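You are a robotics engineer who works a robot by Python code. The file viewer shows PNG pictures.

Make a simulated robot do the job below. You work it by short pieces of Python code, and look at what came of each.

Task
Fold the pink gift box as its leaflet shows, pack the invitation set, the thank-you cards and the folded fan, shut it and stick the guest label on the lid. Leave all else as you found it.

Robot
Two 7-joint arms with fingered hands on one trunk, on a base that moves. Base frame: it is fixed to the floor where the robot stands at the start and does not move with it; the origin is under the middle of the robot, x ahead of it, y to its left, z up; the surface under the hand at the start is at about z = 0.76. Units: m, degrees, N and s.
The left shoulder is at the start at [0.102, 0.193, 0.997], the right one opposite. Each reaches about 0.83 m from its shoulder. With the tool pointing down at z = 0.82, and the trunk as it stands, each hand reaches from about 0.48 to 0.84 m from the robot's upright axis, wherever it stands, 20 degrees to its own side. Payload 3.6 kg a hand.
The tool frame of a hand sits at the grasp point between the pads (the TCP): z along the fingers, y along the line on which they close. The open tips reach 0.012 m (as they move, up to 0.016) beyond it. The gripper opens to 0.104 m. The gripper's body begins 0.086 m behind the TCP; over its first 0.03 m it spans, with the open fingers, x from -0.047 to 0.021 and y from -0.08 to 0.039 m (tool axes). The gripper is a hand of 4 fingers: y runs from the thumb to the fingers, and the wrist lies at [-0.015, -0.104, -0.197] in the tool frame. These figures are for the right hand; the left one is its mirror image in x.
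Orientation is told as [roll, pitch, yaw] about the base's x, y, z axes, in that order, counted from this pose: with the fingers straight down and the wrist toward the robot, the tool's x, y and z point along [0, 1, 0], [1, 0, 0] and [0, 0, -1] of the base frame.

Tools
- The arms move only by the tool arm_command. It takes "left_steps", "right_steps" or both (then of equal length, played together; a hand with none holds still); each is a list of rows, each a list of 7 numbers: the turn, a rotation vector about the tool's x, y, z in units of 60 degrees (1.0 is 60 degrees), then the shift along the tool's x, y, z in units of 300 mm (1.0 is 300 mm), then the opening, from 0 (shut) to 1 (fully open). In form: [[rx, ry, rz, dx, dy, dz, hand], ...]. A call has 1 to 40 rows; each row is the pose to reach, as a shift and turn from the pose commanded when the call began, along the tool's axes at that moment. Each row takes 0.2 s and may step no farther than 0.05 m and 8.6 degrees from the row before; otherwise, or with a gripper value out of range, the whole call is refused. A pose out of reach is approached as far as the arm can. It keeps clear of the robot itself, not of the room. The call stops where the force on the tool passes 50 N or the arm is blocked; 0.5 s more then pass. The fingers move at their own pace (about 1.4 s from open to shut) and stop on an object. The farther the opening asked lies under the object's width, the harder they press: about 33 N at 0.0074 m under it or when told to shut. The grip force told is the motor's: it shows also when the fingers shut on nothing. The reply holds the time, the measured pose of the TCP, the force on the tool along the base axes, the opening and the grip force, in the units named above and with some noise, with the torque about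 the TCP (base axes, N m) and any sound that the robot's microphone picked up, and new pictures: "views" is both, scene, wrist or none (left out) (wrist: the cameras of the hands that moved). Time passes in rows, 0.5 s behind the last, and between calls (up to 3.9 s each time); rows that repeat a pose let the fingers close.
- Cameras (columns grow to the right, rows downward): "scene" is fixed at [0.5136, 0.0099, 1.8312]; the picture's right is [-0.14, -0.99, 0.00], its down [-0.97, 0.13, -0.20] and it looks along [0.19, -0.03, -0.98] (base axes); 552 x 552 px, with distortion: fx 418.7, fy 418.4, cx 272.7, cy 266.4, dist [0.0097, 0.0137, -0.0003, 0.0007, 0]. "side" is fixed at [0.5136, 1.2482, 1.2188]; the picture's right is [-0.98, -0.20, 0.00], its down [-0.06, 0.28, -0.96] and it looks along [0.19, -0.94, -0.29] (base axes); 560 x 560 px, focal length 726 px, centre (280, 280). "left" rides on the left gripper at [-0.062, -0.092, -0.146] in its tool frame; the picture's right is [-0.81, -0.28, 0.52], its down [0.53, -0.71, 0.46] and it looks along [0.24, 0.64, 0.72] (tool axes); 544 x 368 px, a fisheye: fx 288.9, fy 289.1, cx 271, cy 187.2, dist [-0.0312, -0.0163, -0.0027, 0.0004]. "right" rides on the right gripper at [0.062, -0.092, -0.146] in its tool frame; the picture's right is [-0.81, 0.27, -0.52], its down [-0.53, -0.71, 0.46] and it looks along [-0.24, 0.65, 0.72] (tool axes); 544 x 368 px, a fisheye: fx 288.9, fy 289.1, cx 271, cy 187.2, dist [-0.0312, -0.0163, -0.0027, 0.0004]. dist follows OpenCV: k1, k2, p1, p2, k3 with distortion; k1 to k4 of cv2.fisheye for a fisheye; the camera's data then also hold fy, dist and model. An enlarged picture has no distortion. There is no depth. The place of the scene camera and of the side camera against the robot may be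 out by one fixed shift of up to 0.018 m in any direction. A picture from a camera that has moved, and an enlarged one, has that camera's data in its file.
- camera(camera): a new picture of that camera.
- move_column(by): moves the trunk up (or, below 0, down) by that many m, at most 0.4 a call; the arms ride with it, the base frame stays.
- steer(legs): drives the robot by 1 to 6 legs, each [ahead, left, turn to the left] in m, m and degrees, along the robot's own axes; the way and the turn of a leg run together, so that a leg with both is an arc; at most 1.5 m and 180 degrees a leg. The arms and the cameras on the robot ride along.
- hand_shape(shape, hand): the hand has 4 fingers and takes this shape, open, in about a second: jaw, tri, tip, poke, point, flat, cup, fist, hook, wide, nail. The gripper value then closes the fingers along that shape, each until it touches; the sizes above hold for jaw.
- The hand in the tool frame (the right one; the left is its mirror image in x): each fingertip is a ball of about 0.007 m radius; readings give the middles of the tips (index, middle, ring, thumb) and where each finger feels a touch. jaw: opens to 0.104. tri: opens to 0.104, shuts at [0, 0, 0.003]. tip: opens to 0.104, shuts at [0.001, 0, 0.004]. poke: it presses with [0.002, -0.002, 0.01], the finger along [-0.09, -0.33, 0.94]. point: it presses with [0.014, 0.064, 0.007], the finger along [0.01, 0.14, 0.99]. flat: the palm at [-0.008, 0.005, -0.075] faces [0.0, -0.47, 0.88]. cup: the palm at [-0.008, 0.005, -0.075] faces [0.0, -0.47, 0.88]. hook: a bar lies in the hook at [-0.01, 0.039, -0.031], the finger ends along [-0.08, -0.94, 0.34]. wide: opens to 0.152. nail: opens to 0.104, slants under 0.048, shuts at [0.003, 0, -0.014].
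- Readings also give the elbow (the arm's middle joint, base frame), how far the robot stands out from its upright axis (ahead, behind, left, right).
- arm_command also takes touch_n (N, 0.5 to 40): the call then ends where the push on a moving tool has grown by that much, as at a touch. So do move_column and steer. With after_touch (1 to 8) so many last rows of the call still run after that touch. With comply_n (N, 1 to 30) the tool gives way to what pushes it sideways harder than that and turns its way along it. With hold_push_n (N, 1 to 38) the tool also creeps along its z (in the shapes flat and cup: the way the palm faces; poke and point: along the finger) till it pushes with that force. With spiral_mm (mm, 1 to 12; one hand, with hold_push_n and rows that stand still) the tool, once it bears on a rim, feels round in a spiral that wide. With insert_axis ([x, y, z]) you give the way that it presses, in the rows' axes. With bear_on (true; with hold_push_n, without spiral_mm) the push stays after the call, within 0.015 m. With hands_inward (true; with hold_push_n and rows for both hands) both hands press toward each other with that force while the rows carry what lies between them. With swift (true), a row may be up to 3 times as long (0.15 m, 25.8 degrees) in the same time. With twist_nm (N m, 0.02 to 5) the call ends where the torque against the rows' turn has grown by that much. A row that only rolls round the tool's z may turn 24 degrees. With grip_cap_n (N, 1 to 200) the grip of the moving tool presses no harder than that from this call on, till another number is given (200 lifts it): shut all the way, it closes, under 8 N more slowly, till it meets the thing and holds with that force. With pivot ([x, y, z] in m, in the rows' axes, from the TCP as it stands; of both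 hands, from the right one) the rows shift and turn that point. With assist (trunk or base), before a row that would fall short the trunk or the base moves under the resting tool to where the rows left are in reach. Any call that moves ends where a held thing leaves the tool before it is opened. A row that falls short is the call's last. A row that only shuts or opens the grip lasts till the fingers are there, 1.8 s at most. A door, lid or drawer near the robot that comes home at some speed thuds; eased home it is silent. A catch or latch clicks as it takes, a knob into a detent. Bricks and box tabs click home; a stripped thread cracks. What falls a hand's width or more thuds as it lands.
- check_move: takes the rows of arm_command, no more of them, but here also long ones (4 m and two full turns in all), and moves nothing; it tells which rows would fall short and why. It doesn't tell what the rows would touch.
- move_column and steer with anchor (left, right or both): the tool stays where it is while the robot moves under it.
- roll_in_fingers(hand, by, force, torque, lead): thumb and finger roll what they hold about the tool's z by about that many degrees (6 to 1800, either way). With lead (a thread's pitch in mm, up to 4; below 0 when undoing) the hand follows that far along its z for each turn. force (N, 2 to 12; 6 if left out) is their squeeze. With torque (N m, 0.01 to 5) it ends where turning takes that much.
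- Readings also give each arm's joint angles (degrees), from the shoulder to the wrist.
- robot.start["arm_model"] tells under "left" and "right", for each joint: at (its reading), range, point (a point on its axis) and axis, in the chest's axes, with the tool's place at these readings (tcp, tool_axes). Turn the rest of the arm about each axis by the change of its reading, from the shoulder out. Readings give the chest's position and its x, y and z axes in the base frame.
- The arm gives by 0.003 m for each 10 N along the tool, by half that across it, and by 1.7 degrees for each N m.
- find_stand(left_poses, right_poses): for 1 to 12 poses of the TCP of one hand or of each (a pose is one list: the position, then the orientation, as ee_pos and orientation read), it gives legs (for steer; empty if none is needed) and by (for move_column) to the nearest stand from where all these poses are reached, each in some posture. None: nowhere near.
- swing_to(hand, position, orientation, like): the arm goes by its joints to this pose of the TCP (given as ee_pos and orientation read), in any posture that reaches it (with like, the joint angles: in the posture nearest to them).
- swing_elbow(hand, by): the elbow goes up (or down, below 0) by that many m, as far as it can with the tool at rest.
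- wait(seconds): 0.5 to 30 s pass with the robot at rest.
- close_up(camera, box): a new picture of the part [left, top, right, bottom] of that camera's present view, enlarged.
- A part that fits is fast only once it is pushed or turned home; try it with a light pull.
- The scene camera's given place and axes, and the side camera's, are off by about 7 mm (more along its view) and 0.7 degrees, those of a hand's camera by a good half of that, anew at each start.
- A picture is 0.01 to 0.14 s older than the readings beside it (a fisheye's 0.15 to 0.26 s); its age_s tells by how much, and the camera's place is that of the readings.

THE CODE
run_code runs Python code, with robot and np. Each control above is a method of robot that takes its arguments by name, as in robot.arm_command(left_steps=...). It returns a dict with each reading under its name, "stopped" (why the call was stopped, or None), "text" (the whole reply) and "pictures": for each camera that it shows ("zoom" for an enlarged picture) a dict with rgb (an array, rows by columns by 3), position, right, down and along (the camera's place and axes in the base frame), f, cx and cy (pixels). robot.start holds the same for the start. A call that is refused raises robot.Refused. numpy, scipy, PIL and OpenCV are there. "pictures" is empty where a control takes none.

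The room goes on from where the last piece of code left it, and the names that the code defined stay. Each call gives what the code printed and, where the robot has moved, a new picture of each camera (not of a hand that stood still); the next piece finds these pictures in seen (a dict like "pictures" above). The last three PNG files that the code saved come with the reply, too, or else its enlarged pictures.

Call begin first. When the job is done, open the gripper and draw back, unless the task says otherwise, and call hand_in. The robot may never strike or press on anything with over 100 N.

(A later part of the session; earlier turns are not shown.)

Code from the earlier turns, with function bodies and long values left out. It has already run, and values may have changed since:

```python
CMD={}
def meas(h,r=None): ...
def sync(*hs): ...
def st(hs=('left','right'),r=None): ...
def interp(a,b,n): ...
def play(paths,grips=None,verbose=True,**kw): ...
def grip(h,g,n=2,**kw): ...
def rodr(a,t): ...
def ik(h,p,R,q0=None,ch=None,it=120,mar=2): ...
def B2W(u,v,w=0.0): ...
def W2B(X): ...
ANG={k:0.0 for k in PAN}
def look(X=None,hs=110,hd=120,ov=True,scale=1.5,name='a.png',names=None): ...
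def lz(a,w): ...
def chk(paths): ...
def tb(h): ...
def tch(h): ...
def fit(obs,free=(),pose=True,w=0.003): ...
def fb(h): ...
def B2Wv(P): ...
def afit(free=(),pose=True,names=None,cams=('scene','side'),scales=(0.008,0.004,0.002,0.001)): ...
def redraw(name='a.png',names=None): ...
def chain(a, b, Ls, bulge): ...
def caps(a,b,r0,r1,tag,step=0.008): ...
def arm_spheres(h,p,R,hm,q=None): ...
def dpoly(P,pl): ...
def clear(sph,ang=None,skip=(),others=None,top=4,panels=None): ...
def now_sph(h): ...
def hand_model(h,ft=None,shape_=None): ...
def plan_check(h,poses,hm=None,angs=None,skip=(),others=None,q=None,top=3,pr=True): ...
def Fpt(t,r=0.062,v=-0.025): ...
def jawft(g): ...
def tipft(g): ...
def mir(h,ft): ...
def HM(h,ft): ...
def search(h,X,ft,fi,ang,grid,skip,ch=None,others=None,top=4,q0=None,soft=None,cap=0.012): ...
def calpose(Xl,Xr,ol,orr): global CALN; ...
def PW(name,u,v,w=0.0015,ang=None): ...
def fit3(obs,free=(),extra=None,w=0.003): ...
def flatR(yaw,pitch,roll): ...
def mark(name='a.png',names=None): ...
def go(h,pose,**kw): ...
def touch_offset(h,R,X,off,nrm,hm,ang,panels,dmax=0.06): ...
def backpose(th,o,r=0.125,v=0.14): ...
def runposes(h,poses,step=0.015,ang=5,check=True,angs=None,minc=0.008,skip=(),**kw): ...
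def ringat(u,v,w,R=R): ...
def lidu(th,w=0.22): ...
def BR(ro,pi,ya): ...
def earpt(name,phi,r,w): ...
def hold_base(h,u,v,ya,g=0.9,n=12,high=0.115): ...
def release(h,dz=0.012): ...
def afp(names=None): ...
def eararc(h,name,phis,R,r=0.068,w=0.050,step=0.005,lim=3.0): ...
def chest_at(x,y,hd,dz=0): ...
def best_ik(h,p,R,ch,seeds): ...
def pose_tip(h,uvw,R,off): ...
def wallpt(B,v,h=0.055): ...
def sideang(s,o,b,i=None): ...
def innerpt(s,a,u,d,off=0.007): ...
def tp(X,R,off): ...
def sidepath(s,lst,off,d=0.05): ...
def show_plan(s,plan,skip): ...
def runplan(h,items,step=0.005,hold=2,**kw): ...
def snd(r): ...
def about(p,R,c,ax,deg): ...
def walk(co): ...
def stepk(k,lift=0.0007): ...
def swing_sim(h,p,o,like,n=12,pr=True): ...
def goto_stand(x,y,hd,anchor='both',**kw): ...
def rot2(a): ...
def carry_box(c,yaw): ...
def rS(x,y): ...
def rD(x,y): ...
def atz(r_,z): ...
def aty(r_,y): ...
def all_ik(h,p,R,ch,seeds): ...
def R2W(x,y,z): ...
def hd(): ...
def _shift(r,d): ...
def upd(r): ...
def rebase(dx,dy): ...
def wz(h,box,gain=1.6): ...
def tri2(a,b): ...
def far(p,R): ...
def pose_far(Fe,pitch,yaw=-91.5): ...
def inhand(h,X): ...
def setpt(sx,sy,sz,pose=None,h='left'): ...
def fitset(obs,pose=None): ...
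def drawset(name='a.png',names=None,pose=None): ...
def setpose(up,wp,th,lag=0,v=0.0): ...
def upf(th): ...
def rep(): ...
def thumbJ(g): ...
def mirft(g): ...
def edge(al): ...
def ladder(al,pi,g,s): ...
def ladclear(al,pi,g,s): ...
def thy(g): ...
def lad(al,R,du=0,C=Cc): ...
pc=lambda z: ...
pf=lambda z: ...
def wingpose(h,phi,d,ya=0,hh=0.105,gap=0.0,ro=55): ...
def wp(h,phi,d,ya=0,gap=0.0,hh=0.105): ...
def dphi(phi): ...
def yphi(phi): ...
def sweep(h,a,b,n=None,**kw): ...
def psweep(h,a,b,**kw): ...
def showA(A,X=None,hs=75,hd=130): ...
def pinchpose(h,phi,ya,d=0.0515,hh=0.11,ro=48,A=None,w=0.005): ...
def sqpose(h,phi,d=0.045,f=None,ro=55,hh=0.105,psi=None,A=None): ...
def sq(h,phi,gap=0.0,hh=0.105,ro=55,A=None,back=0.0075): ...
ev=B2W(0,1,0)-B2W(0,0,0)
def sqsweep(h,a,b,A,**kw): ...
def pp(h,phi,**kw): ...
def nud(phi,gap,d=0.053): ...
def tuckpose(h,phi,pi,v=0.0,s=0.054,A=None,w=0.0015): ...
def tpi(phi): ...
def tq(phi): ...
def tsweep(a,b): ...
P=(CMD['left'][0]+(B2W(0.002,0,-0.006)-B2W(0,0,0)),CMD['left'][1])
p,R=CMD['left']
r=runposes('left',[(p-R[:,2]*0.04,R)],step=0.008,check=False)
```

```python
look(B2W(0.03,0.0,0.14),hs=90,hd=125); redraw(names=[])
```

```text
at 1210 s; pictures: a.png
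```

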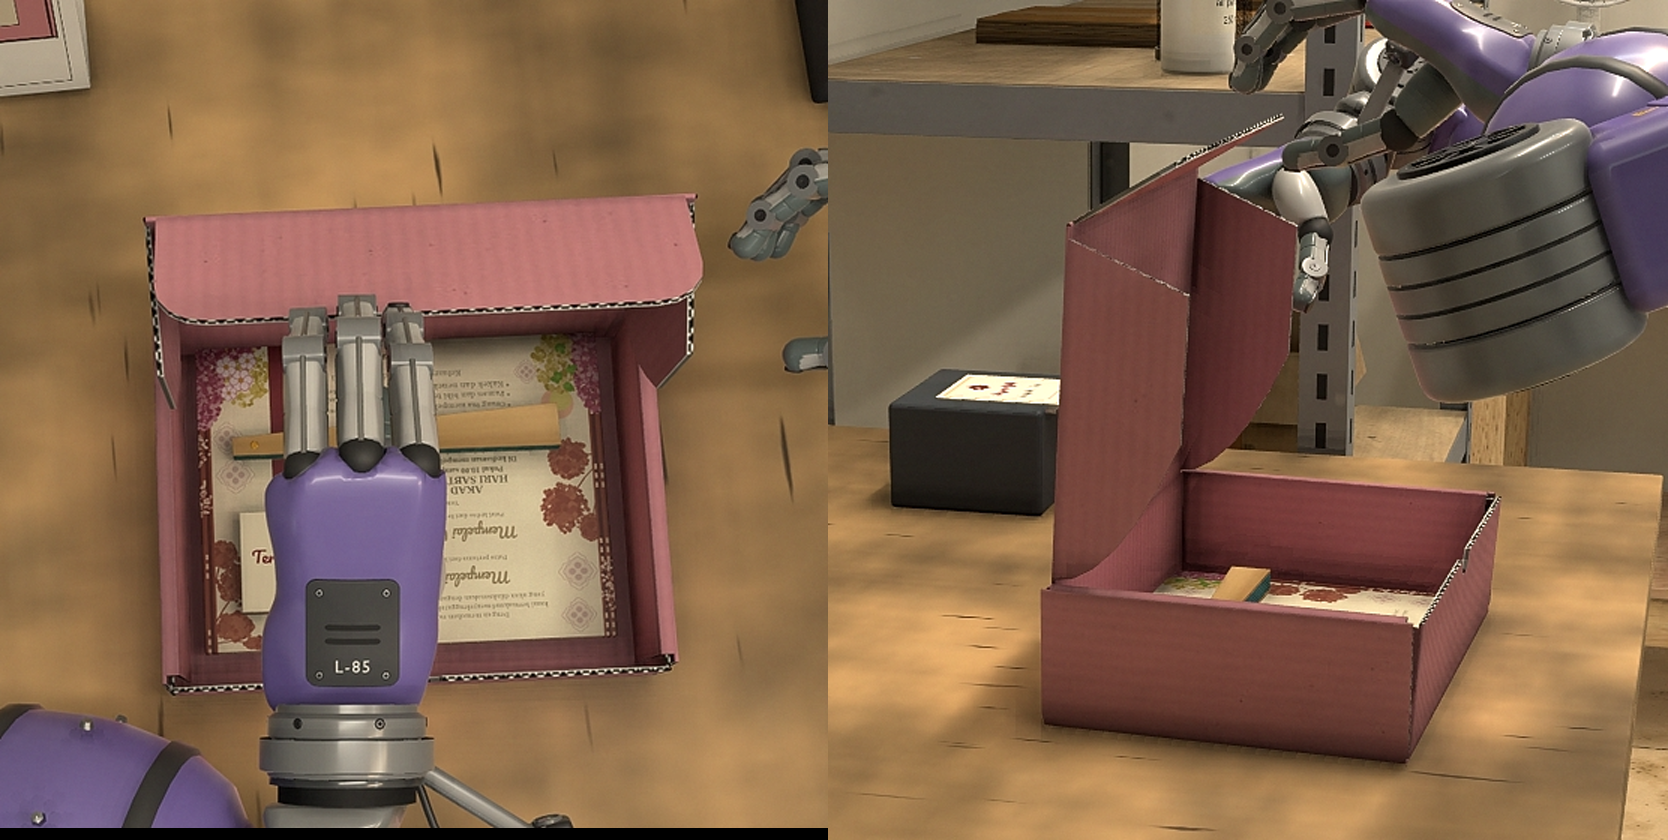

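```python
ANG['tuck']=55
fit([('wL',0.331,0.184,(162,375)),('wL',0.253,0.184,(173,407)),('wL',0.354,0.12,(149,224)),('wR',0.331,-0.184,(689,351)),('wR',0.253,-0.184,(658,386)),('wR',0.354,-0.12,(691,201)),('lid',0.3595,0.12,(147,218)),('lid',0.3595,-0.12,(694,196)),('F',-0.17,0.1283,(171,692)),('F',-0.17,-0.1283,(670,668)),('base',0.097,0.133,(1044,722)),('base',-0.097,0.133,(1408,762)),('lid',0.3595,0.12,(1070,224)),('wL',0.331,0.184,(1188,295)),('tuck',0.427,0.097,(196,323)),('tuck',0.427,-0.097,(660,303)),('F',-0.17,0.1283,(1421,624)),('B',0.17,0.1283,(1052,588))],free=('B','lid','wL','wR','F','tuck'),w=0.0015)
for a in ((197,351),(597,334),(207,655),(614,636)): lz(a,0.0157)
redraw()
```

```text
BOX {'c': array([ 0.6972, -0.0592]), 'yaw': -4.830381490165889} {'B': 91.4, 'lid': 1.0, 'wL': 92.3, 'wR': 91.5, 'F': 86.6, 'tuck': 57.1} res mm [0.5 1.1 1.2 0.7 0.9 0.9 0.8 0.4 1.  0.3 1.6 1.2 2.5 0.2 0.7 2.5 1.  1.9]
W [0.8007 0.0453 0.7749] box [0.0943 0.1128 0.0157]
W [ 0.7814 -0.1798  0.7749] box [ 0.094  -0.113   0.0157]
W [0.6295 0.0599 0.7749] box [-0.0775  0.1129  0.0157]
W [ 0.6113 -0.1622  0.7749] box [-0.077  -0.1099  0.0157]
at 1210 s; pictures: a.png
```

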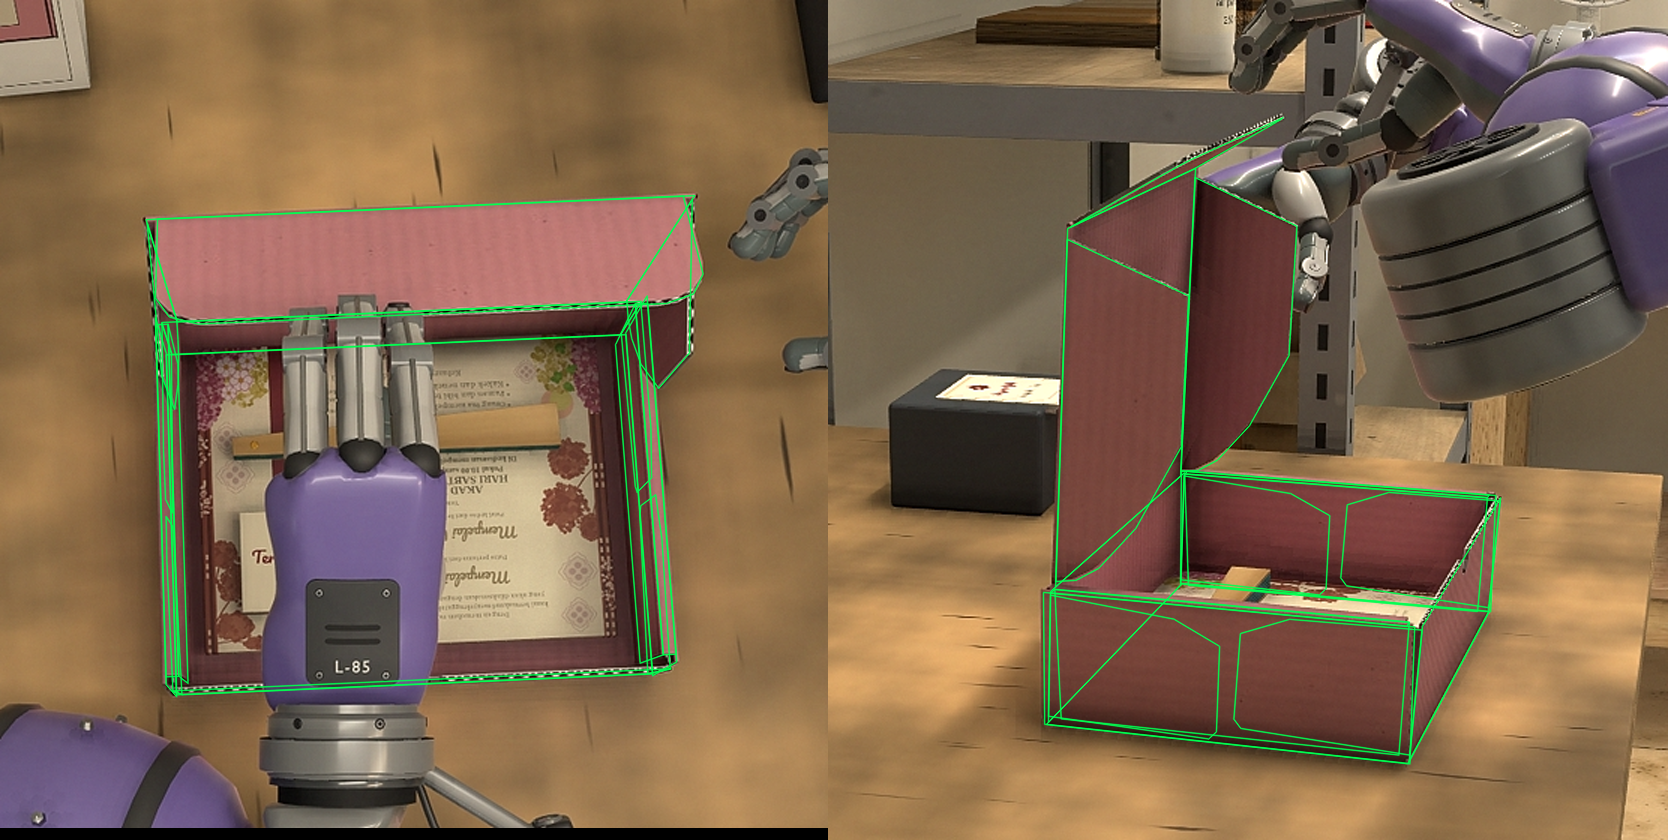

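```python
GL=0.8; YL=0.0075+0.052*GL; VL=0.01
def Aof(lam,phi,B): 
    A=dict(ANG); A['B']=B; A['lid']=lam+90-B; A['tuck']=phi; return A
def lidpose(lam,f,pi,phi=57,B=92,gap=0.0):
    A=Aof(lam,phi,B); return tp(PW('lid',0.3595-f,VL+0.011,-0.0075-gap,A),BR(0,pi,0),np.array([0.011,YL,0.004])),A
def forkpose(lam,phi,s,B=90,gap=0.0):
    A=Aof(lam,phi,B); T=W2B(PW('tuck',0.3595+s,VL,-0.0075-gap,A)); L=2*YL+0.0005
    fs=np.linspace(0.0,0.13,521); Fs=np.array([W2B(PW('lid',0.3595-f,VL,-0.0075,A)) for f in fs[[0,-1]]]); Fs=Fs[0]+(Fs[1]-Fs[0])*(fs/0.13)[:,None]
    i=np.abs(np.linalg.norm(Fs-T,axis=1)-L).argmin(); d=Fs[i]-T; pi=-np.degrees(np.arctan2(d[2],d[0]))-0.8
    return lidpose(lam,fs[i],pi,phi,B)+(round(fs[i],4),round(pi,1))
hm=hand_model('left',mirft(GL),'jaw'); SK=(('index2','lid'),('middle2','lid'),('ring2','lid'))
items=[lidpose(2.4,0.02,-8,gap=0.01),lidpose(2.4,0.02,-8),lidpose(15,0.02,-3),lidpose(30,0.02,2),lidpose(42,0.02,6),lidpose(52,0.02,8),lidpose(55,0.035,10)]
plan_check('left',[i[0] for i in items],hm=hm,angs=[i[1] for i in items],skip=SK)
for a in ((55,57,0.052,92),(58,70,0.052,91),(62,85,0.052,89),(66,97,0.052,88),(70,97,0.05,88),(73,96,0.045,88)):
    P_,A,f,pi=forkpose(*a); q,e=ik('left',*P_,np.array([80,30,-60,125,10,-90,60.]),it=80)
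    print(a,f,pi,'tip',W2B(PW('tuck',0.427,0,0,A)).round(4),q.round(0),clear(arm_spheres('left',*P_,hm),A,skip=SK,top=3))
print('wall top inner',W2B(PW('F',-0.17,0,0.003)))
```

```text
0 ik0.0000 [ 101.   21.  -64.  109.   34. -101.   68.] [(0.0093, 'thumb0', 'tuck'), (0.0146, 'ring1', 'lid'), (0.0756, 'ring1', 'wL')]
1 ik0.0001 [ 100.   21.  -64.  112.   34. -102.   69.] [(0.0046, 'ring1', 'lid'), (0.0046, 'ring1', 'tuck'), (0.0733, 'ring1', 'wL')]
2 ik0.0000 [ 100.   21.  -62.  116.   39. -109.   72.] [(0.0091, 'ring2', 'tuck'), (0.0098, 'middle1', 'lid'), (0.0742, 'ring2', 'wL')]
3 ik0.0000 [  99.   21.  -63.  121.   45. -113.   77.] [(0.0061, 'thumb2', 'tuck'), (0.0141, 'middle1', 'lid'), (0.0744, 'ring2', 'wL')]
4 ik0.0000 [ 100.   22.  -66.  124.   50. -113.   83.] [(0.0091, 'thumb2', 'tuck'), (0.0162, 'middle1', 'lid'), (0.0745, 'ring2', 'wL')]
5 ik0.0001 [  99.   23.  -68.  127.   51. -113.   86.] [(0.0134, 'index2', 'tuck'), (0.0169, 'middle1', 'lid'), (0.0745, 'ring2', 'wL')]
6 ik0.0000 [  97.   23.  -69.  124.   51. -111.   85.] [(0.017, 'middle1', 'lid'), (0.0208, 'thumb2', 'tuck'), (0.0745, 'ring2', 'wL')]
(55, 57, 0.052, 92) 0.0505 5.3 tip [-0.1239  0.      0.1593] [  91.   22.  -67.  125.   40. -112.   80.] [(0.0008, 'thumb2', 'tuck'), (0.0169, 'middle1', 'lid'), (0.0745, 'ring2', 'wL')]
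(58, 70, 0.052, 91) 0.0558 -2.6 tip [-0.1191  0.      0.1345] [  83.   22.  -66.  129.   24. -113.   76.] [(0.0008, 'thumb2', 'tuck'), (0.0167, 'middle1', 'lid'), (0.0684, 'thumb2', 'F')]
(62, 85, 0.052, 89) 0.0648 -10.3 tip [-0.1071 -0.      0.1077] [  73.   21.  -66.  131.    6. -110.   70.] [(0.0006, 'thumb2', 'tuck'), (0.0165, 'middle1', 'lid'), (0.0427, 'thumb2', 'F')]
(66, 97, 0.052, 88) 0.0745 -15.5 tip [-0.0947 -0.      0.0874] [  70.   23.  -70.  130.   -3. -105.   71.] [(0.0004, 'thumb2', 'tuck'), (0.0164, 'middle1', 'lid'), (0.0226, 'thumb2', 'F')]
(70, 97, 0.05, 88) 0.0758 -18.0 tip [-0.0952  0.      0.0738] [  68.   24.  -72.  130.   -8. -103.   72.] [(0.0004, 'thumb2', 'tuck'), (0.0107, 'thumb2', 'F'), (0.0165, 'middle1', 'lid')]
(73, 96, 0.045, 88) 0.078 -17.4 tip [-0.096  -0.      0.0639] [  68.   24.  -72.  130.   -8. -102.   72.] [(0.0003, 'thumb2', 'tuck'), (0.0055, 'thumb2', 'F'), (0.0167, 'middle1', 'lid')]
wall top inner [-0.0998  0.      0.0745]
at 1210 s; pictures: none, as the robot has not moved
```

```python
P0=lidpose(2.4,0.022,-8,gap=0.008)[0]; sync('left')
r=grip('left',GL,3,verbose=False)
r=runposes('left',[(B2W(0.02,0.012,0.345),BR(0,-35,0)),(P0[0]+[0,0,0.075],P0[1])],step=0.015,ang=4,minc=0.004,grip_cap_n=200); sync('left')
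r=runposes('left',[P0],step=0.008,hold=1,minc=0.003); st('left')
chk({'left':[lidpose(*a)[0] for a in ((15,0.022,-3),(30,0.02,2),(42,0.02,5),(52,0.02,7))]})
look(B2W(0.03,0.0,0.18),hs=100,hd=125); mark()
```

```text
left min clearance (0.0147, 'thumb2', 'tuck', 12, 13)
left min clearance (0.0068, 'middle2', 'lid', 9, 10)
left p [ 0.7524 -0.0534  0.9999] o [0.2, -8.0, -4.7] F [0.2, 0.2, -0.6] M [0.0, 0.02, 0.0] w 0.0829 gf 0.1 q [100.6, 21.3, -64.9, 110.3, 33.7, -101.1, 68.9]
   >> left joints allow a turn about the tool's z of: [210.0, -120.0]
every row is in reach
left fingertips at the last pose, as now bent (base frame): [[0.663, -0.047, 0.945], [0.664, -0.03, 0.946], [0.666, -0.014, 0.95], [0.567, -0.033, 0.959]]
at 1217 s; pictures: scene, left, side, a.png
```

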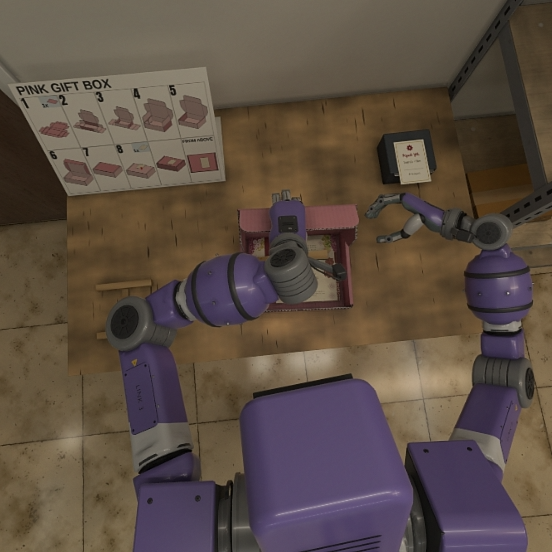

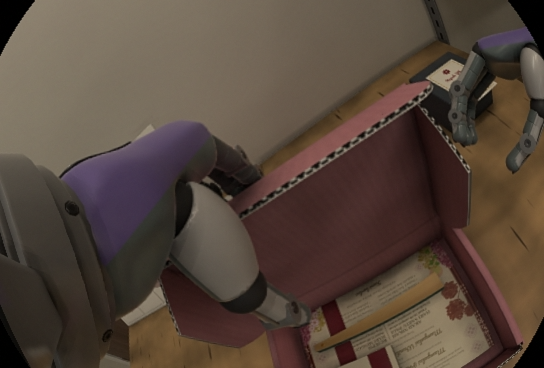

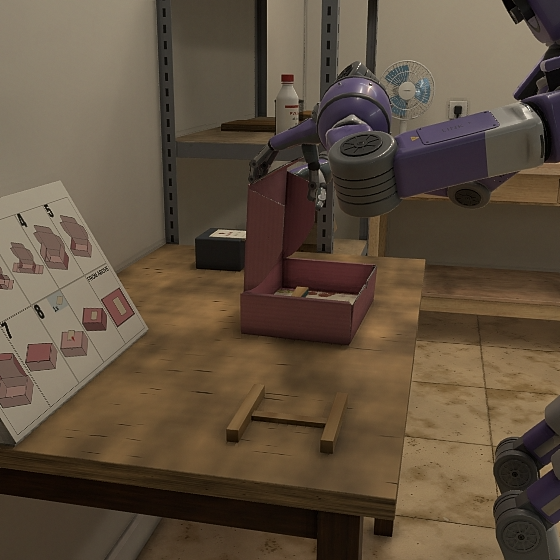

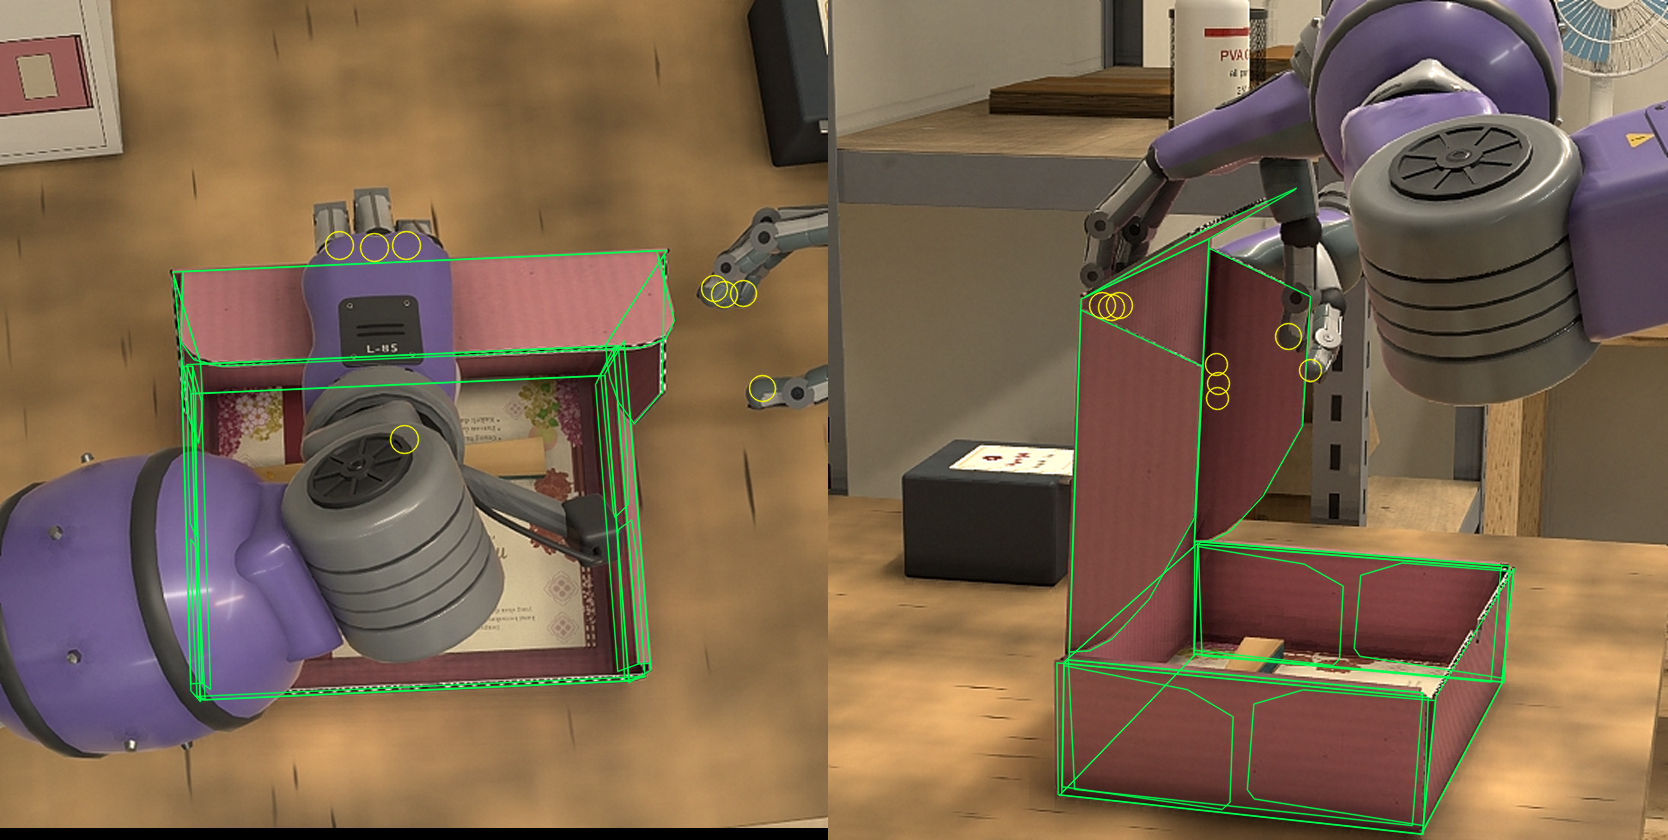

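```python
def lp(lam): return lidpose(lam,float(np.interp(lam,[0,30,50,55],[0.022,0.021,0.024,0.035])),float(np.interp(lam,[2,15,30,42,52,55],[-8,-3,2,5,7,8])))
def lsweep(a,b,**kw):
    n=max(2,int(abs(b-a)/1.5)); P=[lp(x)[0] for x in np.linspace(a,b,n+1)[1:]]
    r=runposes('left',P,step=0.006,ang=3,hold=3,check=False,**kw)
    print(b,'F',fb('left'),r['stopped'],[t is not None for t in (tch('left') or [])],snd(r),W2B(meas('left')[0]-P[-1][0]+B2W(0,0,0)).round(4),r['left_joint angles']); return r
lsweep(1,18); lsweep(18,27); lsweep(27,35); showA(lp(35)[1],B2W(0.0,0,0.14),100,125)
```

```text
18 F [1.  0.  0.4] None [True, True, False, False] [] [0.0012 0.0006 0.0024] [105.6, 23.5, -68.6, 117.0, 45.4, -105.2, 77.6]
27 F [ 1.5 -0.3  0.1] None [True, True, False, False] [] [0.0002 0.0005 0.0021] [109.7, 24.9, -73.3, 119.9, 52.0, -104.1, 83.7]
35 F [ 1.6 -0.   0.6] None [True, True, False, False] [] [ 0.0007 -0.001   0.0012] [112.1, 25.8, -77.3, 122.5, 55.6, -102.6, 88.3]
at 1224 s; pictures: scene, left, side, a.png
```

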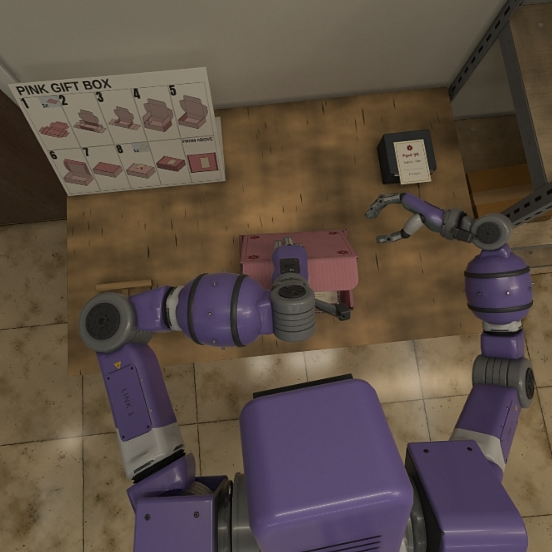

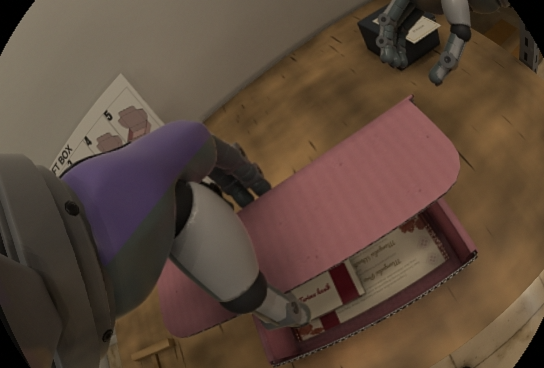

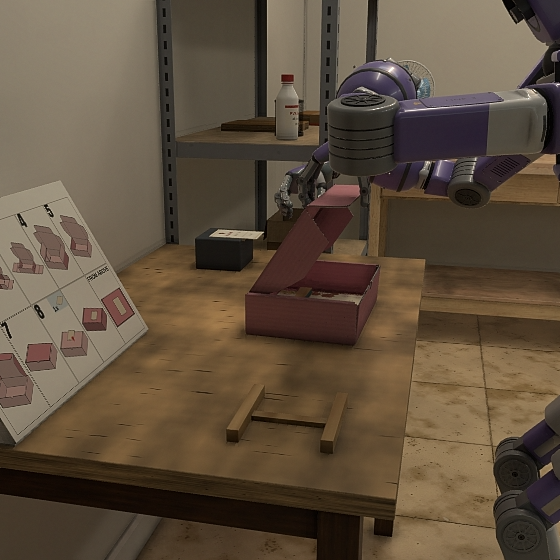

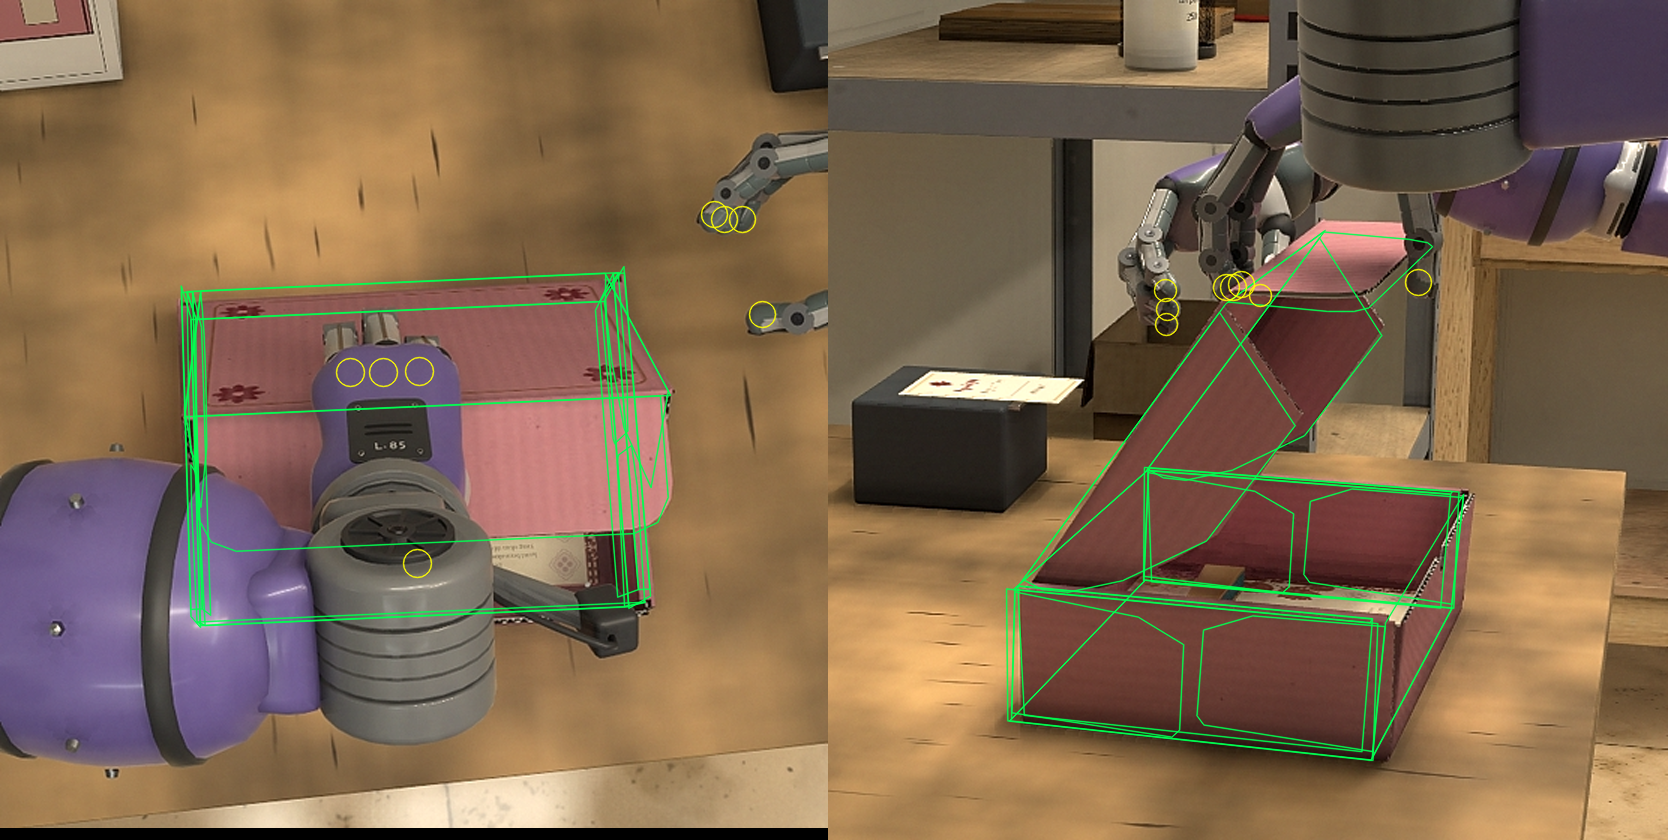

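```python
ANG.update(B=92,lid=30)
fit([('base',0.097,0.133,(1021,722)),('base',-0.097,0.133,(1389,761)),('F',-0.17,-0.1283,(648,613)),('F',-0.17,0.1283,(1401,624)),('F',-0.17,-0.1283,(1473,494)),('lid',0.3595,-0.12,(672,392)),('lid',0.3595,0.12,(186,415)),('lid',0.3595,0.12,(1224,300)),('wL',0.331,0.184,(1302,413)),('B',0.17,0.1283,(1029,587))],free=('B','lid'),w=0.0015)
redraw(); print(tb('left'))
```

```text
BOX {'c': array([ 0.69  , -0.0593]), 'yaw': -4.449635593041336} {'B': 91.1, 'lid': 31.7} res mm [1.  1.5 0.2 0.5 0.6 0.6 0.7 3.  0.8 1.5]
[[ 0.0136  0.003   0.2179]
 [ 0.0135  0.0211  0.2193]
 [ 0.0137  0.0375  0.222 ]
 [-0.0843  0.0103  0.2253]]
at 1224 s; pictures: a.png
```

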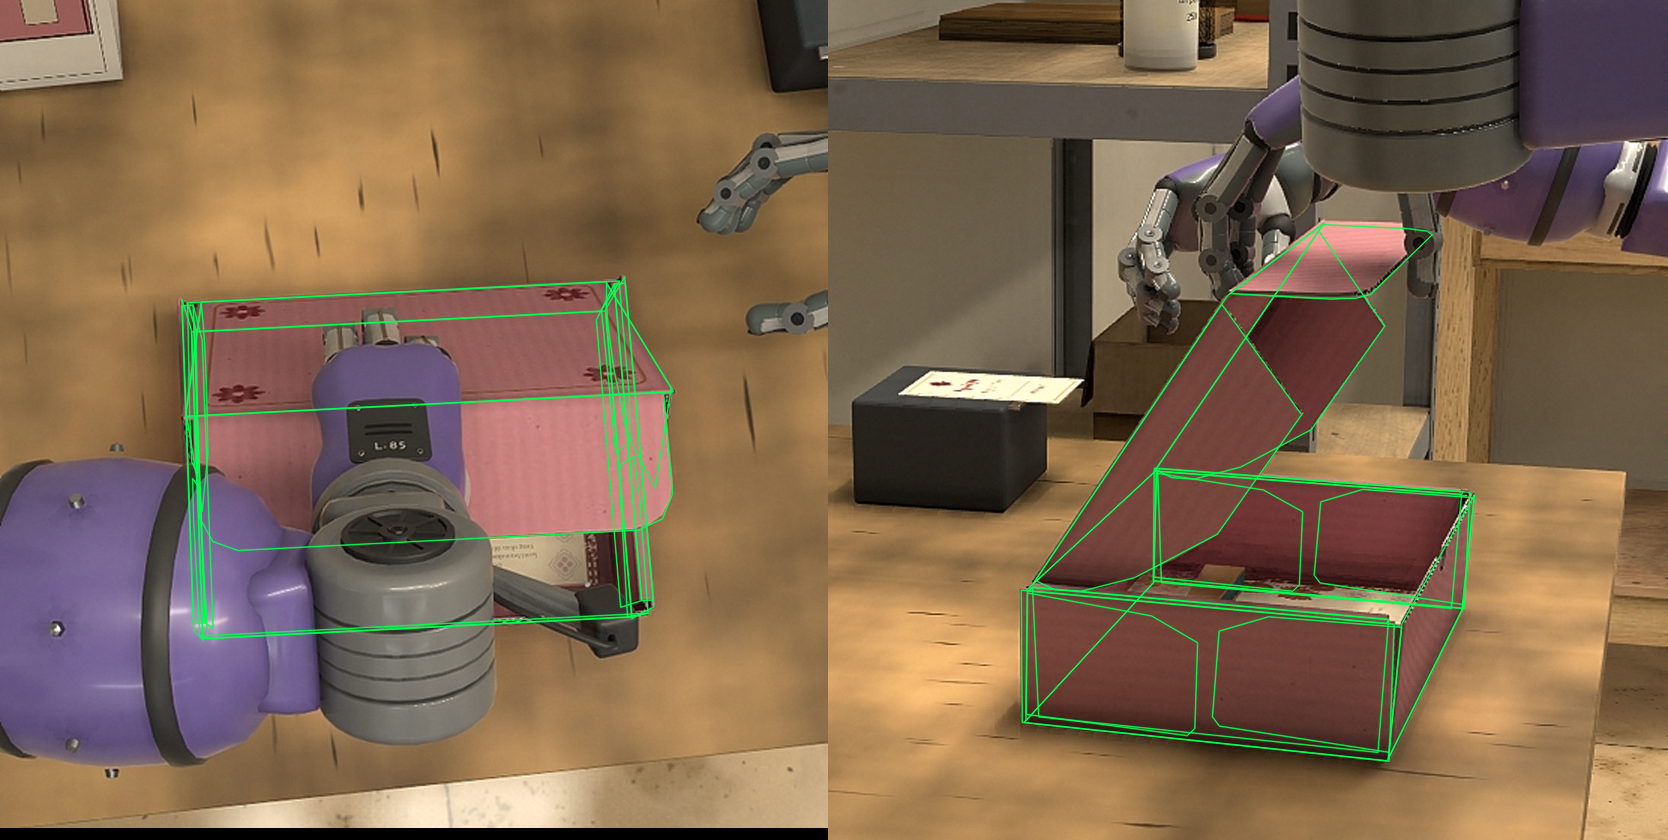

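```python
def lp(lam): return lidpose(lam,float(np.interp(lam,[33,45,52,55],[0.026,0.028,0.036,0.045])),float(np.interp(lam,[33,40,47,52,55],[3,8,10,9,7])),B=91.5)
items=[lp(x) for x in (33,36,40,44,47,50,52,55)]
plan_check('left',[i[0] for i in items],hm=hand_model('left'),angs=[i[1] for i in items],skip=SK)
chk({'left':[i[0] for i in items]})
```

```text
0 ik0.0001 [ 112.   26.  -78.  123.   55. -103.   89.] [(0.0014, 'thumb2', 'tuck'), (0.0142, 'index1', 'lid'), (0.0743, 'ring2', 'wL')]
1 ik0.0002 [ 111.   26.  -77.  123.   57. -103.   89.] [(-0.0008, 'thumb2', 'tuck'), (0.015, 'index1', 'lid'), (0.0744, 'ring2', 'wL')]
2 ik0.0003 [ 111.   25.  -77.  122.   59. -103.   89.] [(0.0015, 'thumb2', 'tuck'), (0.0158, 'index1', 'lid'), (0.0744, 'ring2', 'wL')]
3 ik0.0001 [ 110.   25.  -77.  123.   60. -104.   90.] [(0.0082, 'thumb2', 'tuck'), (0.0163, 'index1', 'lid'), (0.0745, 'ring2', 'wL')]
4 ik0.0001 [ 109.   26.  -77.  123.   60. -103.   91.] [(0.0122, 'thumb2', 'tuck'), (0.0165, 'index1', 'lid'), (0.0745, 'ring2', 'wL')]
5 ik0.0003 [ 108.   26.  -78.  125.   58. -103.   92.] [(0.013, 'thumb2', 'tuck'), (0.0167, 'index1', 'lid'), (0.0745, 'ring2', 'wL')]
6 ik0.0001 [ 108.   26.  -79.  125.   57. -103.   92.] [(0.0135, 'thumb2', 'tuck'), (0.0167, 'index1', 'lid'), (0.0745, 'ring2', 'wL')]
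7 ik0.0000 [ 107.   26.  -81.  126.   52. -102.   93.] [(0.0074, 'thumb2', 'tuck'), (0.0168, 'index1', 'lid'), (0.0745, 'ring2', 'wL')]
every row is in reach
left fingertips at the last pose, as now bent (base frame): [[0.67, -0.048, 0.924], [0.672, -0.031, 0.925], [0.673, -0.014, 0.927], [0.574, -0.035, 0.937]]
at 1224 s; pictures: scene, side
```

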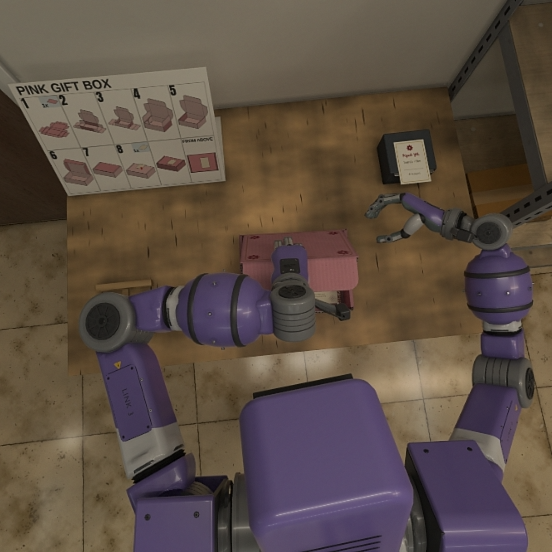

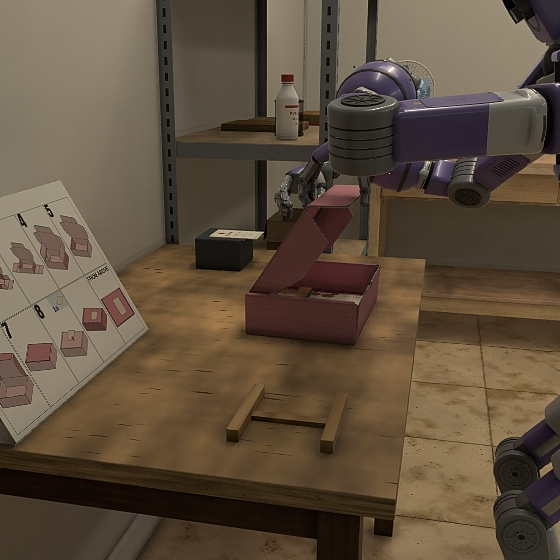

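```python
def lp(lam): return lidpose(lam,float(np.interp(lam,[33,37,43,52,55],[0.026,0.024,0.025,0.036,0.045])),float(np.interp(lam,[33,40,47,52,55],[3,8,10,9,7])),B=91.5)
sync('left')
for a,b in ((33,41),(41,48),(48,54)):
    lsweep(a,b)
    if np.linalg.norm(fb('left'))>3.5: break
showA(lp(b)[1],B2W(0.0,0,0.12),100,115)
```

```text
41 F [2.3 0.2 0.6] None [True, True, False, False] [] [-0.0006 -0.0001 -0.0009] [114.0, 26.1, -79.5, 122.9, 61.6, -101.3, 91.2]
48 F [ 0.4 -0.1  1.7] None [True, True, False, False] [] [-0.0016 -0.0006 -0.0004] [111.8, 26.4, -80.4, 124.1, 60.7, -100.7, 92.5]
54 F [ 0.2 -0.2  1.7] None [False, True, False, False] [] [-0.0002  0.0008 -0.0015] [109.7, 26.6, -83.1, 126.2, 55.3, -100.1, 94.4]
at 1229 s; pictures: scene, left, side, a.png
```

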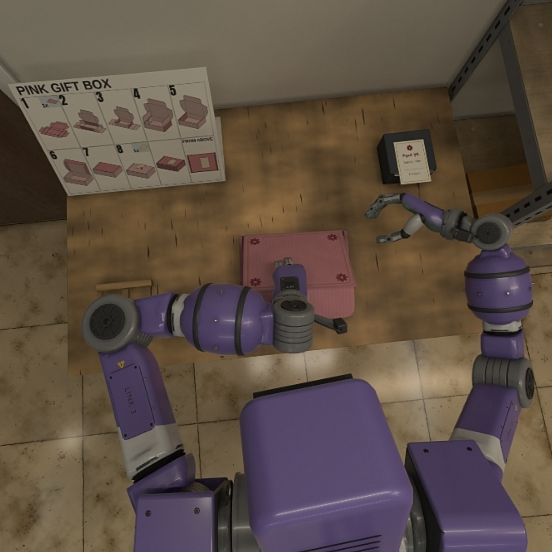

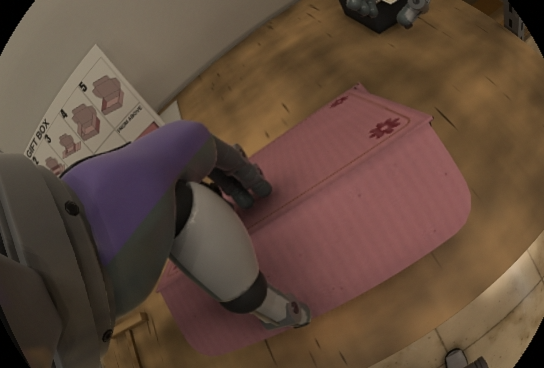

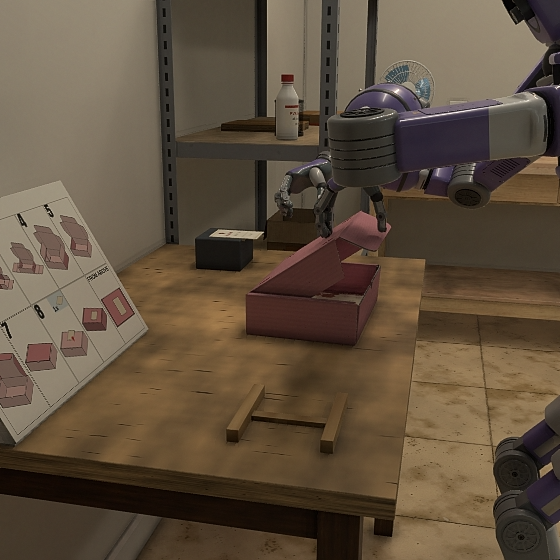

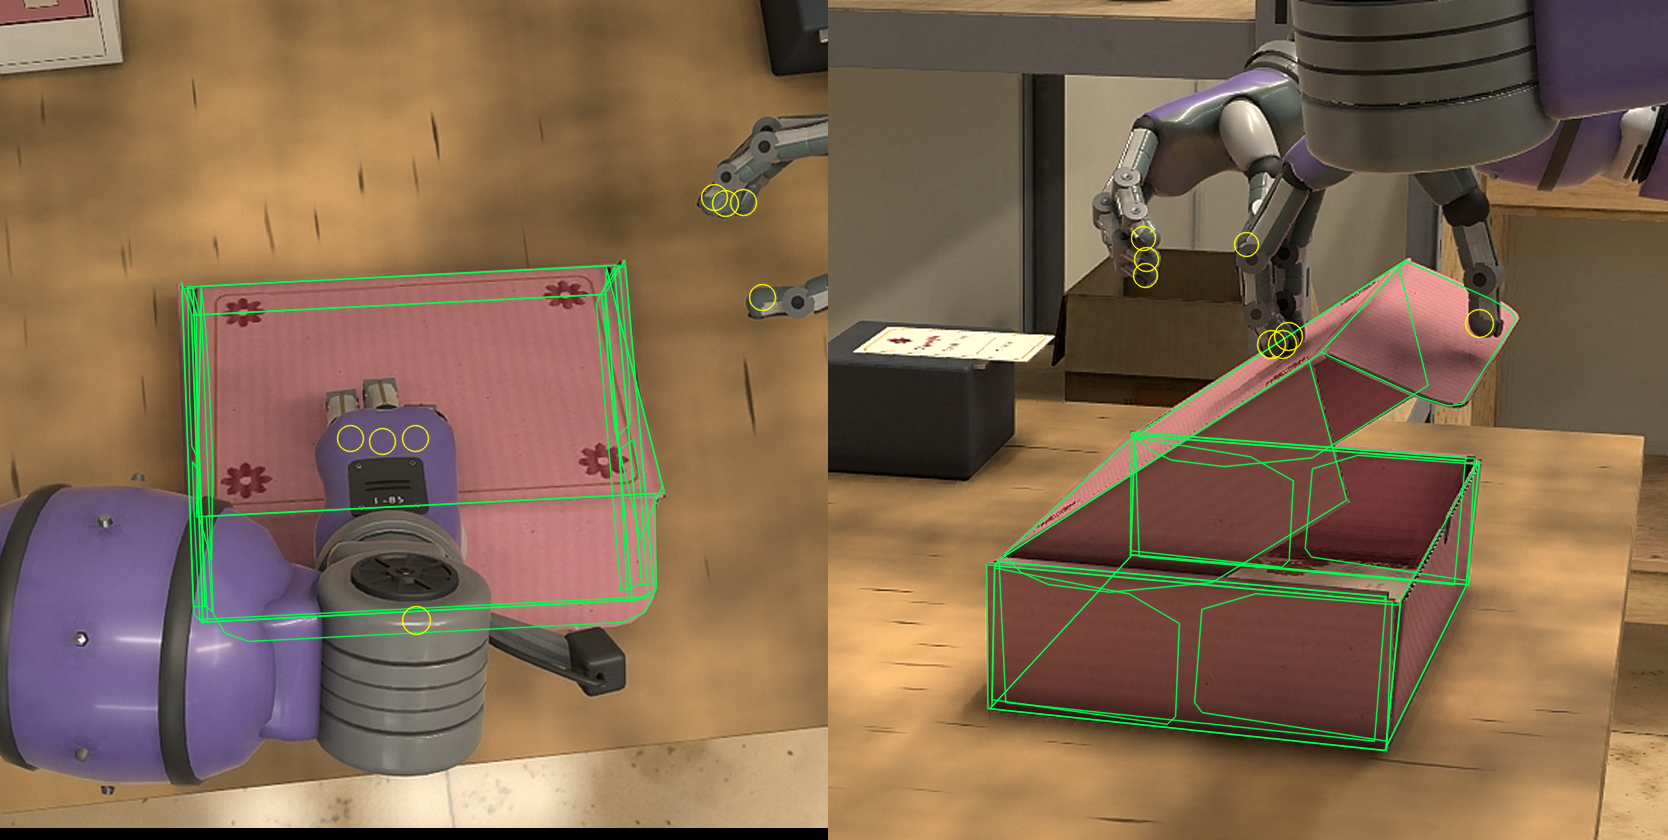

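```python
ANG.update(B=91.5,lid=52.5,tuck=57)
fit([('base',0.097,0.133,(992,708)),('base',-0.097,0.133,(1388,750)),('F',-0.17,0.1283,(1401,604)),('F',-0.17,-0.1283,(1478,460)),('lid',0.3595,-0.12,(663,494)),('lid',0.3595,0.12,(1325,353)),('wL',0.331,0.184,(1348,501)),('B',0.17,0.1283,(1001,561)),('oL',0.098,0.2047,(180,284)),('oR',0.098,-0.2047,(624,262))],free=('B','lid'),w=0.0015)
Rst=rodr(ev,np.radians(10))@BR(0,0,90); print(Rst.round(2))
GST=0.9; IT=np.array([0.006,0.0075+0.052*GST,0.0035])
def stop(u,w,v=0.04): return tp(B2W(u,v,w),Rst,IT)
hm=hand_model('right',jawft(GST),'jaw')
way=[(B2W(0.12,-0.2,0.19),BR(30,0,45)),stop(0.13,0.14,0.0),stop(0.122,0.06),stop(0.112,0.022),stop(0.1065,0.022)]
plan_check('right',way,hm=hm,others=now_sph('left'),top=4); chk({'right':way})
```

```text
BOX {'c': array([ 0.6891, -0.0591]), 'yaw': -4.248497996976117} {'B': 92.2, 'lid': 51.8} res mm [1.1 0.9 1.8 1.1 0.9 1.  1.5 2.  0.3 0.9]
[[-0.98  0.07 -0.17]
 [ 0.07  1.    0.02]
 [ 0.17  0.01 -0.98]]
0 ik0.0000 [ 94.  31. -32.  48.  88. -92. -28.] [(0.1097, 'fore', 'post'), (0.1184, 'ring2', 'disp'), (0.1214, 'middle2', 'oR'), (0.1235, 'middle2', 'bR')]
1 ik0.0055 [111.  -1. -43.   5.  81. -92. -83.] [(0.0342, 'fore', 'other'), (0.066, 'index2', 'lid'), (0.0667, 'index2', 'B'), (0.0696, 'thumb2', 'wR')]
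2 ik0.0171 [104.  -5. -51.   4.  87. -83. -86.] [(0.0056, 'fore', 'other'), (0.0188, 'index2', 'B'), (0.0205, 'index1', 'lid'), (0.0496, 'middle2', 'table')]
3 ik0.0229 [ 99.  -3. -60.   8.  96. -80. -86.] [(0.0074, 'index2', 'B'), (0.0116, 'middle2', 'table'), (0.0151, 'index0', 'lid'), (0.0174, 'index2', 'base')]
4 ik0.0124 [100.  -4. -63.   5.  99. -80. -87.] [(0.0019, 'index2', 'B'), (0.0097, 'index0', 'lid'), (0.0116, 'middle2', 'table'), (0.0119, 'fore', 'other')]
right hand would fall short: row 2, 3, 4, 5 (row 2: the arm is stretched; short by 0.017 m and 5.0 degrees; the last pose is in reach with the trunk moved by -0.05 m; with assist the robot looks for a place from which the rows are in reach)
right fingertips at the last pose, as now bent (base frame): [[0.795, -0.046, 0.781], [0.811, -0.047, 0.778], [0.829, -0.048, 0.779], [0.797, -0.104, 0.781]]
at 1229 s; pictures: scene, side
```

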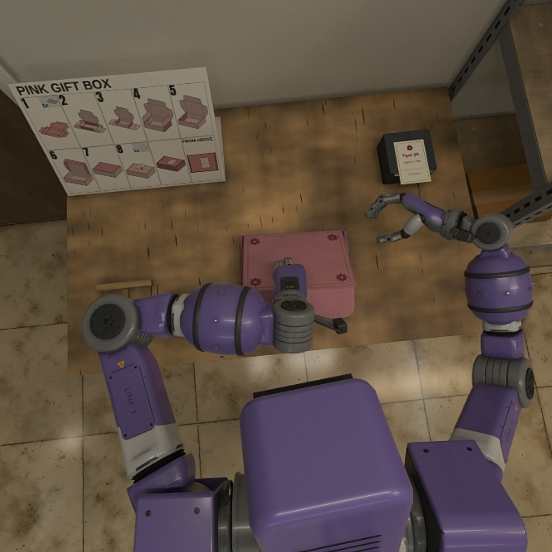

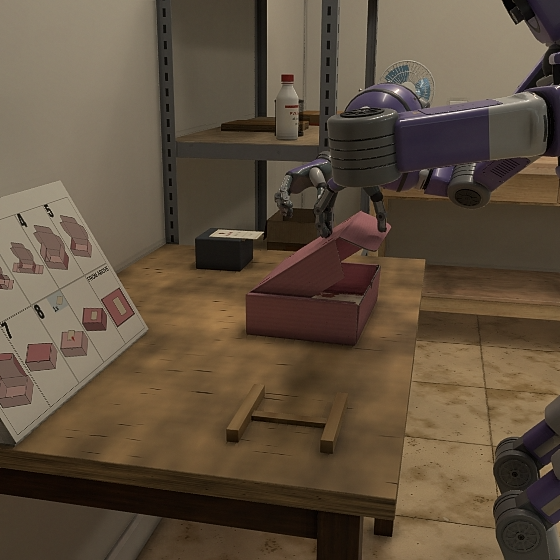

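```python
GST=0.7; TT=np.array([0,-(0.0075+0.052*GST),0.0025]); hm=hand_model('right',jawft(GST),'jaw')
A88=Aof(60,80,88)
for ya,pi,tl in ((84,-22,8),(84,-22,0),(80,-28,6)):
    Rst=rodr(ev,np.radians(tl))@BR(0,pi,ya)
    P_=tp(B2W(0.1065,-0.06,0.02),Rst,TT); print(ya,pi,tl,[W2B(P_[0]+Rst@t).round(4).tolist() for t in jawft(GST)])
    plan_check('right',[P_],hm=hm,angs=[A88],others=now_sph('left'),top=6); 
    print(clear(arm_spheres('right',*P_,hm),A88,skip=(('thumb2','*'),),top=3))
    chk({'right':[P_]})
```

```text
84 -22 8 [[0.1136, 0.0216, 0.0523], [0.1302, 0.0202, 0.049], [0.1475, 0.0178, 0.0507], [0.1065, -0.0602, 0.0205]]
0 ik0.0001 [ 84.   9. -32.  34.  91. -78. -82.] [(-0.0051, 'thumb0', 'B'), (-0.0051, 'thumb0', 'lid'), (0.0127, 'thumb2', 'base'), (0.0135, 'thumb2', 'table'), (0.0212, 'thumb0', 'wR'), (0.0269, 'thumb0', 'bR')]
[(-0.0051, 'thumb0', 'B'), (-0.0051, 'thumb0', 'lid'), (0.0212, 'thumb0', 'wR')]
every row is in reach
right fingertips at the last pose, as now bent (base frame): [[0.799, -0.052, 0.806], [0.816, -0.055, 0.804], [0.832, -0.06, 0.805], [0.793, -0.106, 0.785]]
84 -22 0 [[0.1091, 0.0218, 0.0524], [0.126, 0.0204, 0.0515], [0.1429, 0.018, 0.0556], [0.1065, -0.0602, 0.0205]]
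0 ik0.0000 [ 77.  13. -31.  49.  89. -73. -80.] [(-0.0124, 'thumb0', 'B'), (-0.0124, 'thumb0', 'lid'), (0.0127, 'thumb2', 'base'), (0.0135, 'thumb2', 'table'), (0.0198, 'thumb0', 'wR'), (0.0251, 'thumb0', 'bR')]
[(-0.0124, 'thumb0', 'B'), (-0.0124, 'thumb0', 'lid'), (0.0198, 'thumb0', 'wR')]
every row is in reach
right fingertips at the last pose, as now bent (base frame): [[0.795, -0.052, 0.806], [0.812, -0.055, 0.806], [0.829, -0.059, 0.81], [0.792, -0.106, 0.785]]
80 -28 6 [[0.1183, 0.0174, 0.0602], [0.135, 0.0149, 0.0575], [0.1519, 0.011, 0.0597], [0.1065, -0.0602, 0.0204]]
0 ik0.0000 [ 77.  12. -28.  43.  93. -74. -80.] [(-0.0102, 'thumb0', 'B'), (-0.01, 'thumb0', 'lid'), (0.0127, 'thumb2', 'base'), (0.0134, 'thumb2', 'table'), (0.0143, 'thumb0', 'wR'), (0.02, 'thumb0', 'bR')]
[(-0.0102, 'thumb0', 'B'), (-0.01, 'thumb0', 'lid'), (0.0143, 'thumb0', 'wR')]
every row is in reach
right fingertips at the last pose, as now bent (base frame): [[0.803, -0.056, 0.812], [0.819, -0.06, 0.811], [0.835, -0.066, 0.812], [0.793, -0.107, 0.786]]
at 1229 s; pictures: scene, side
```

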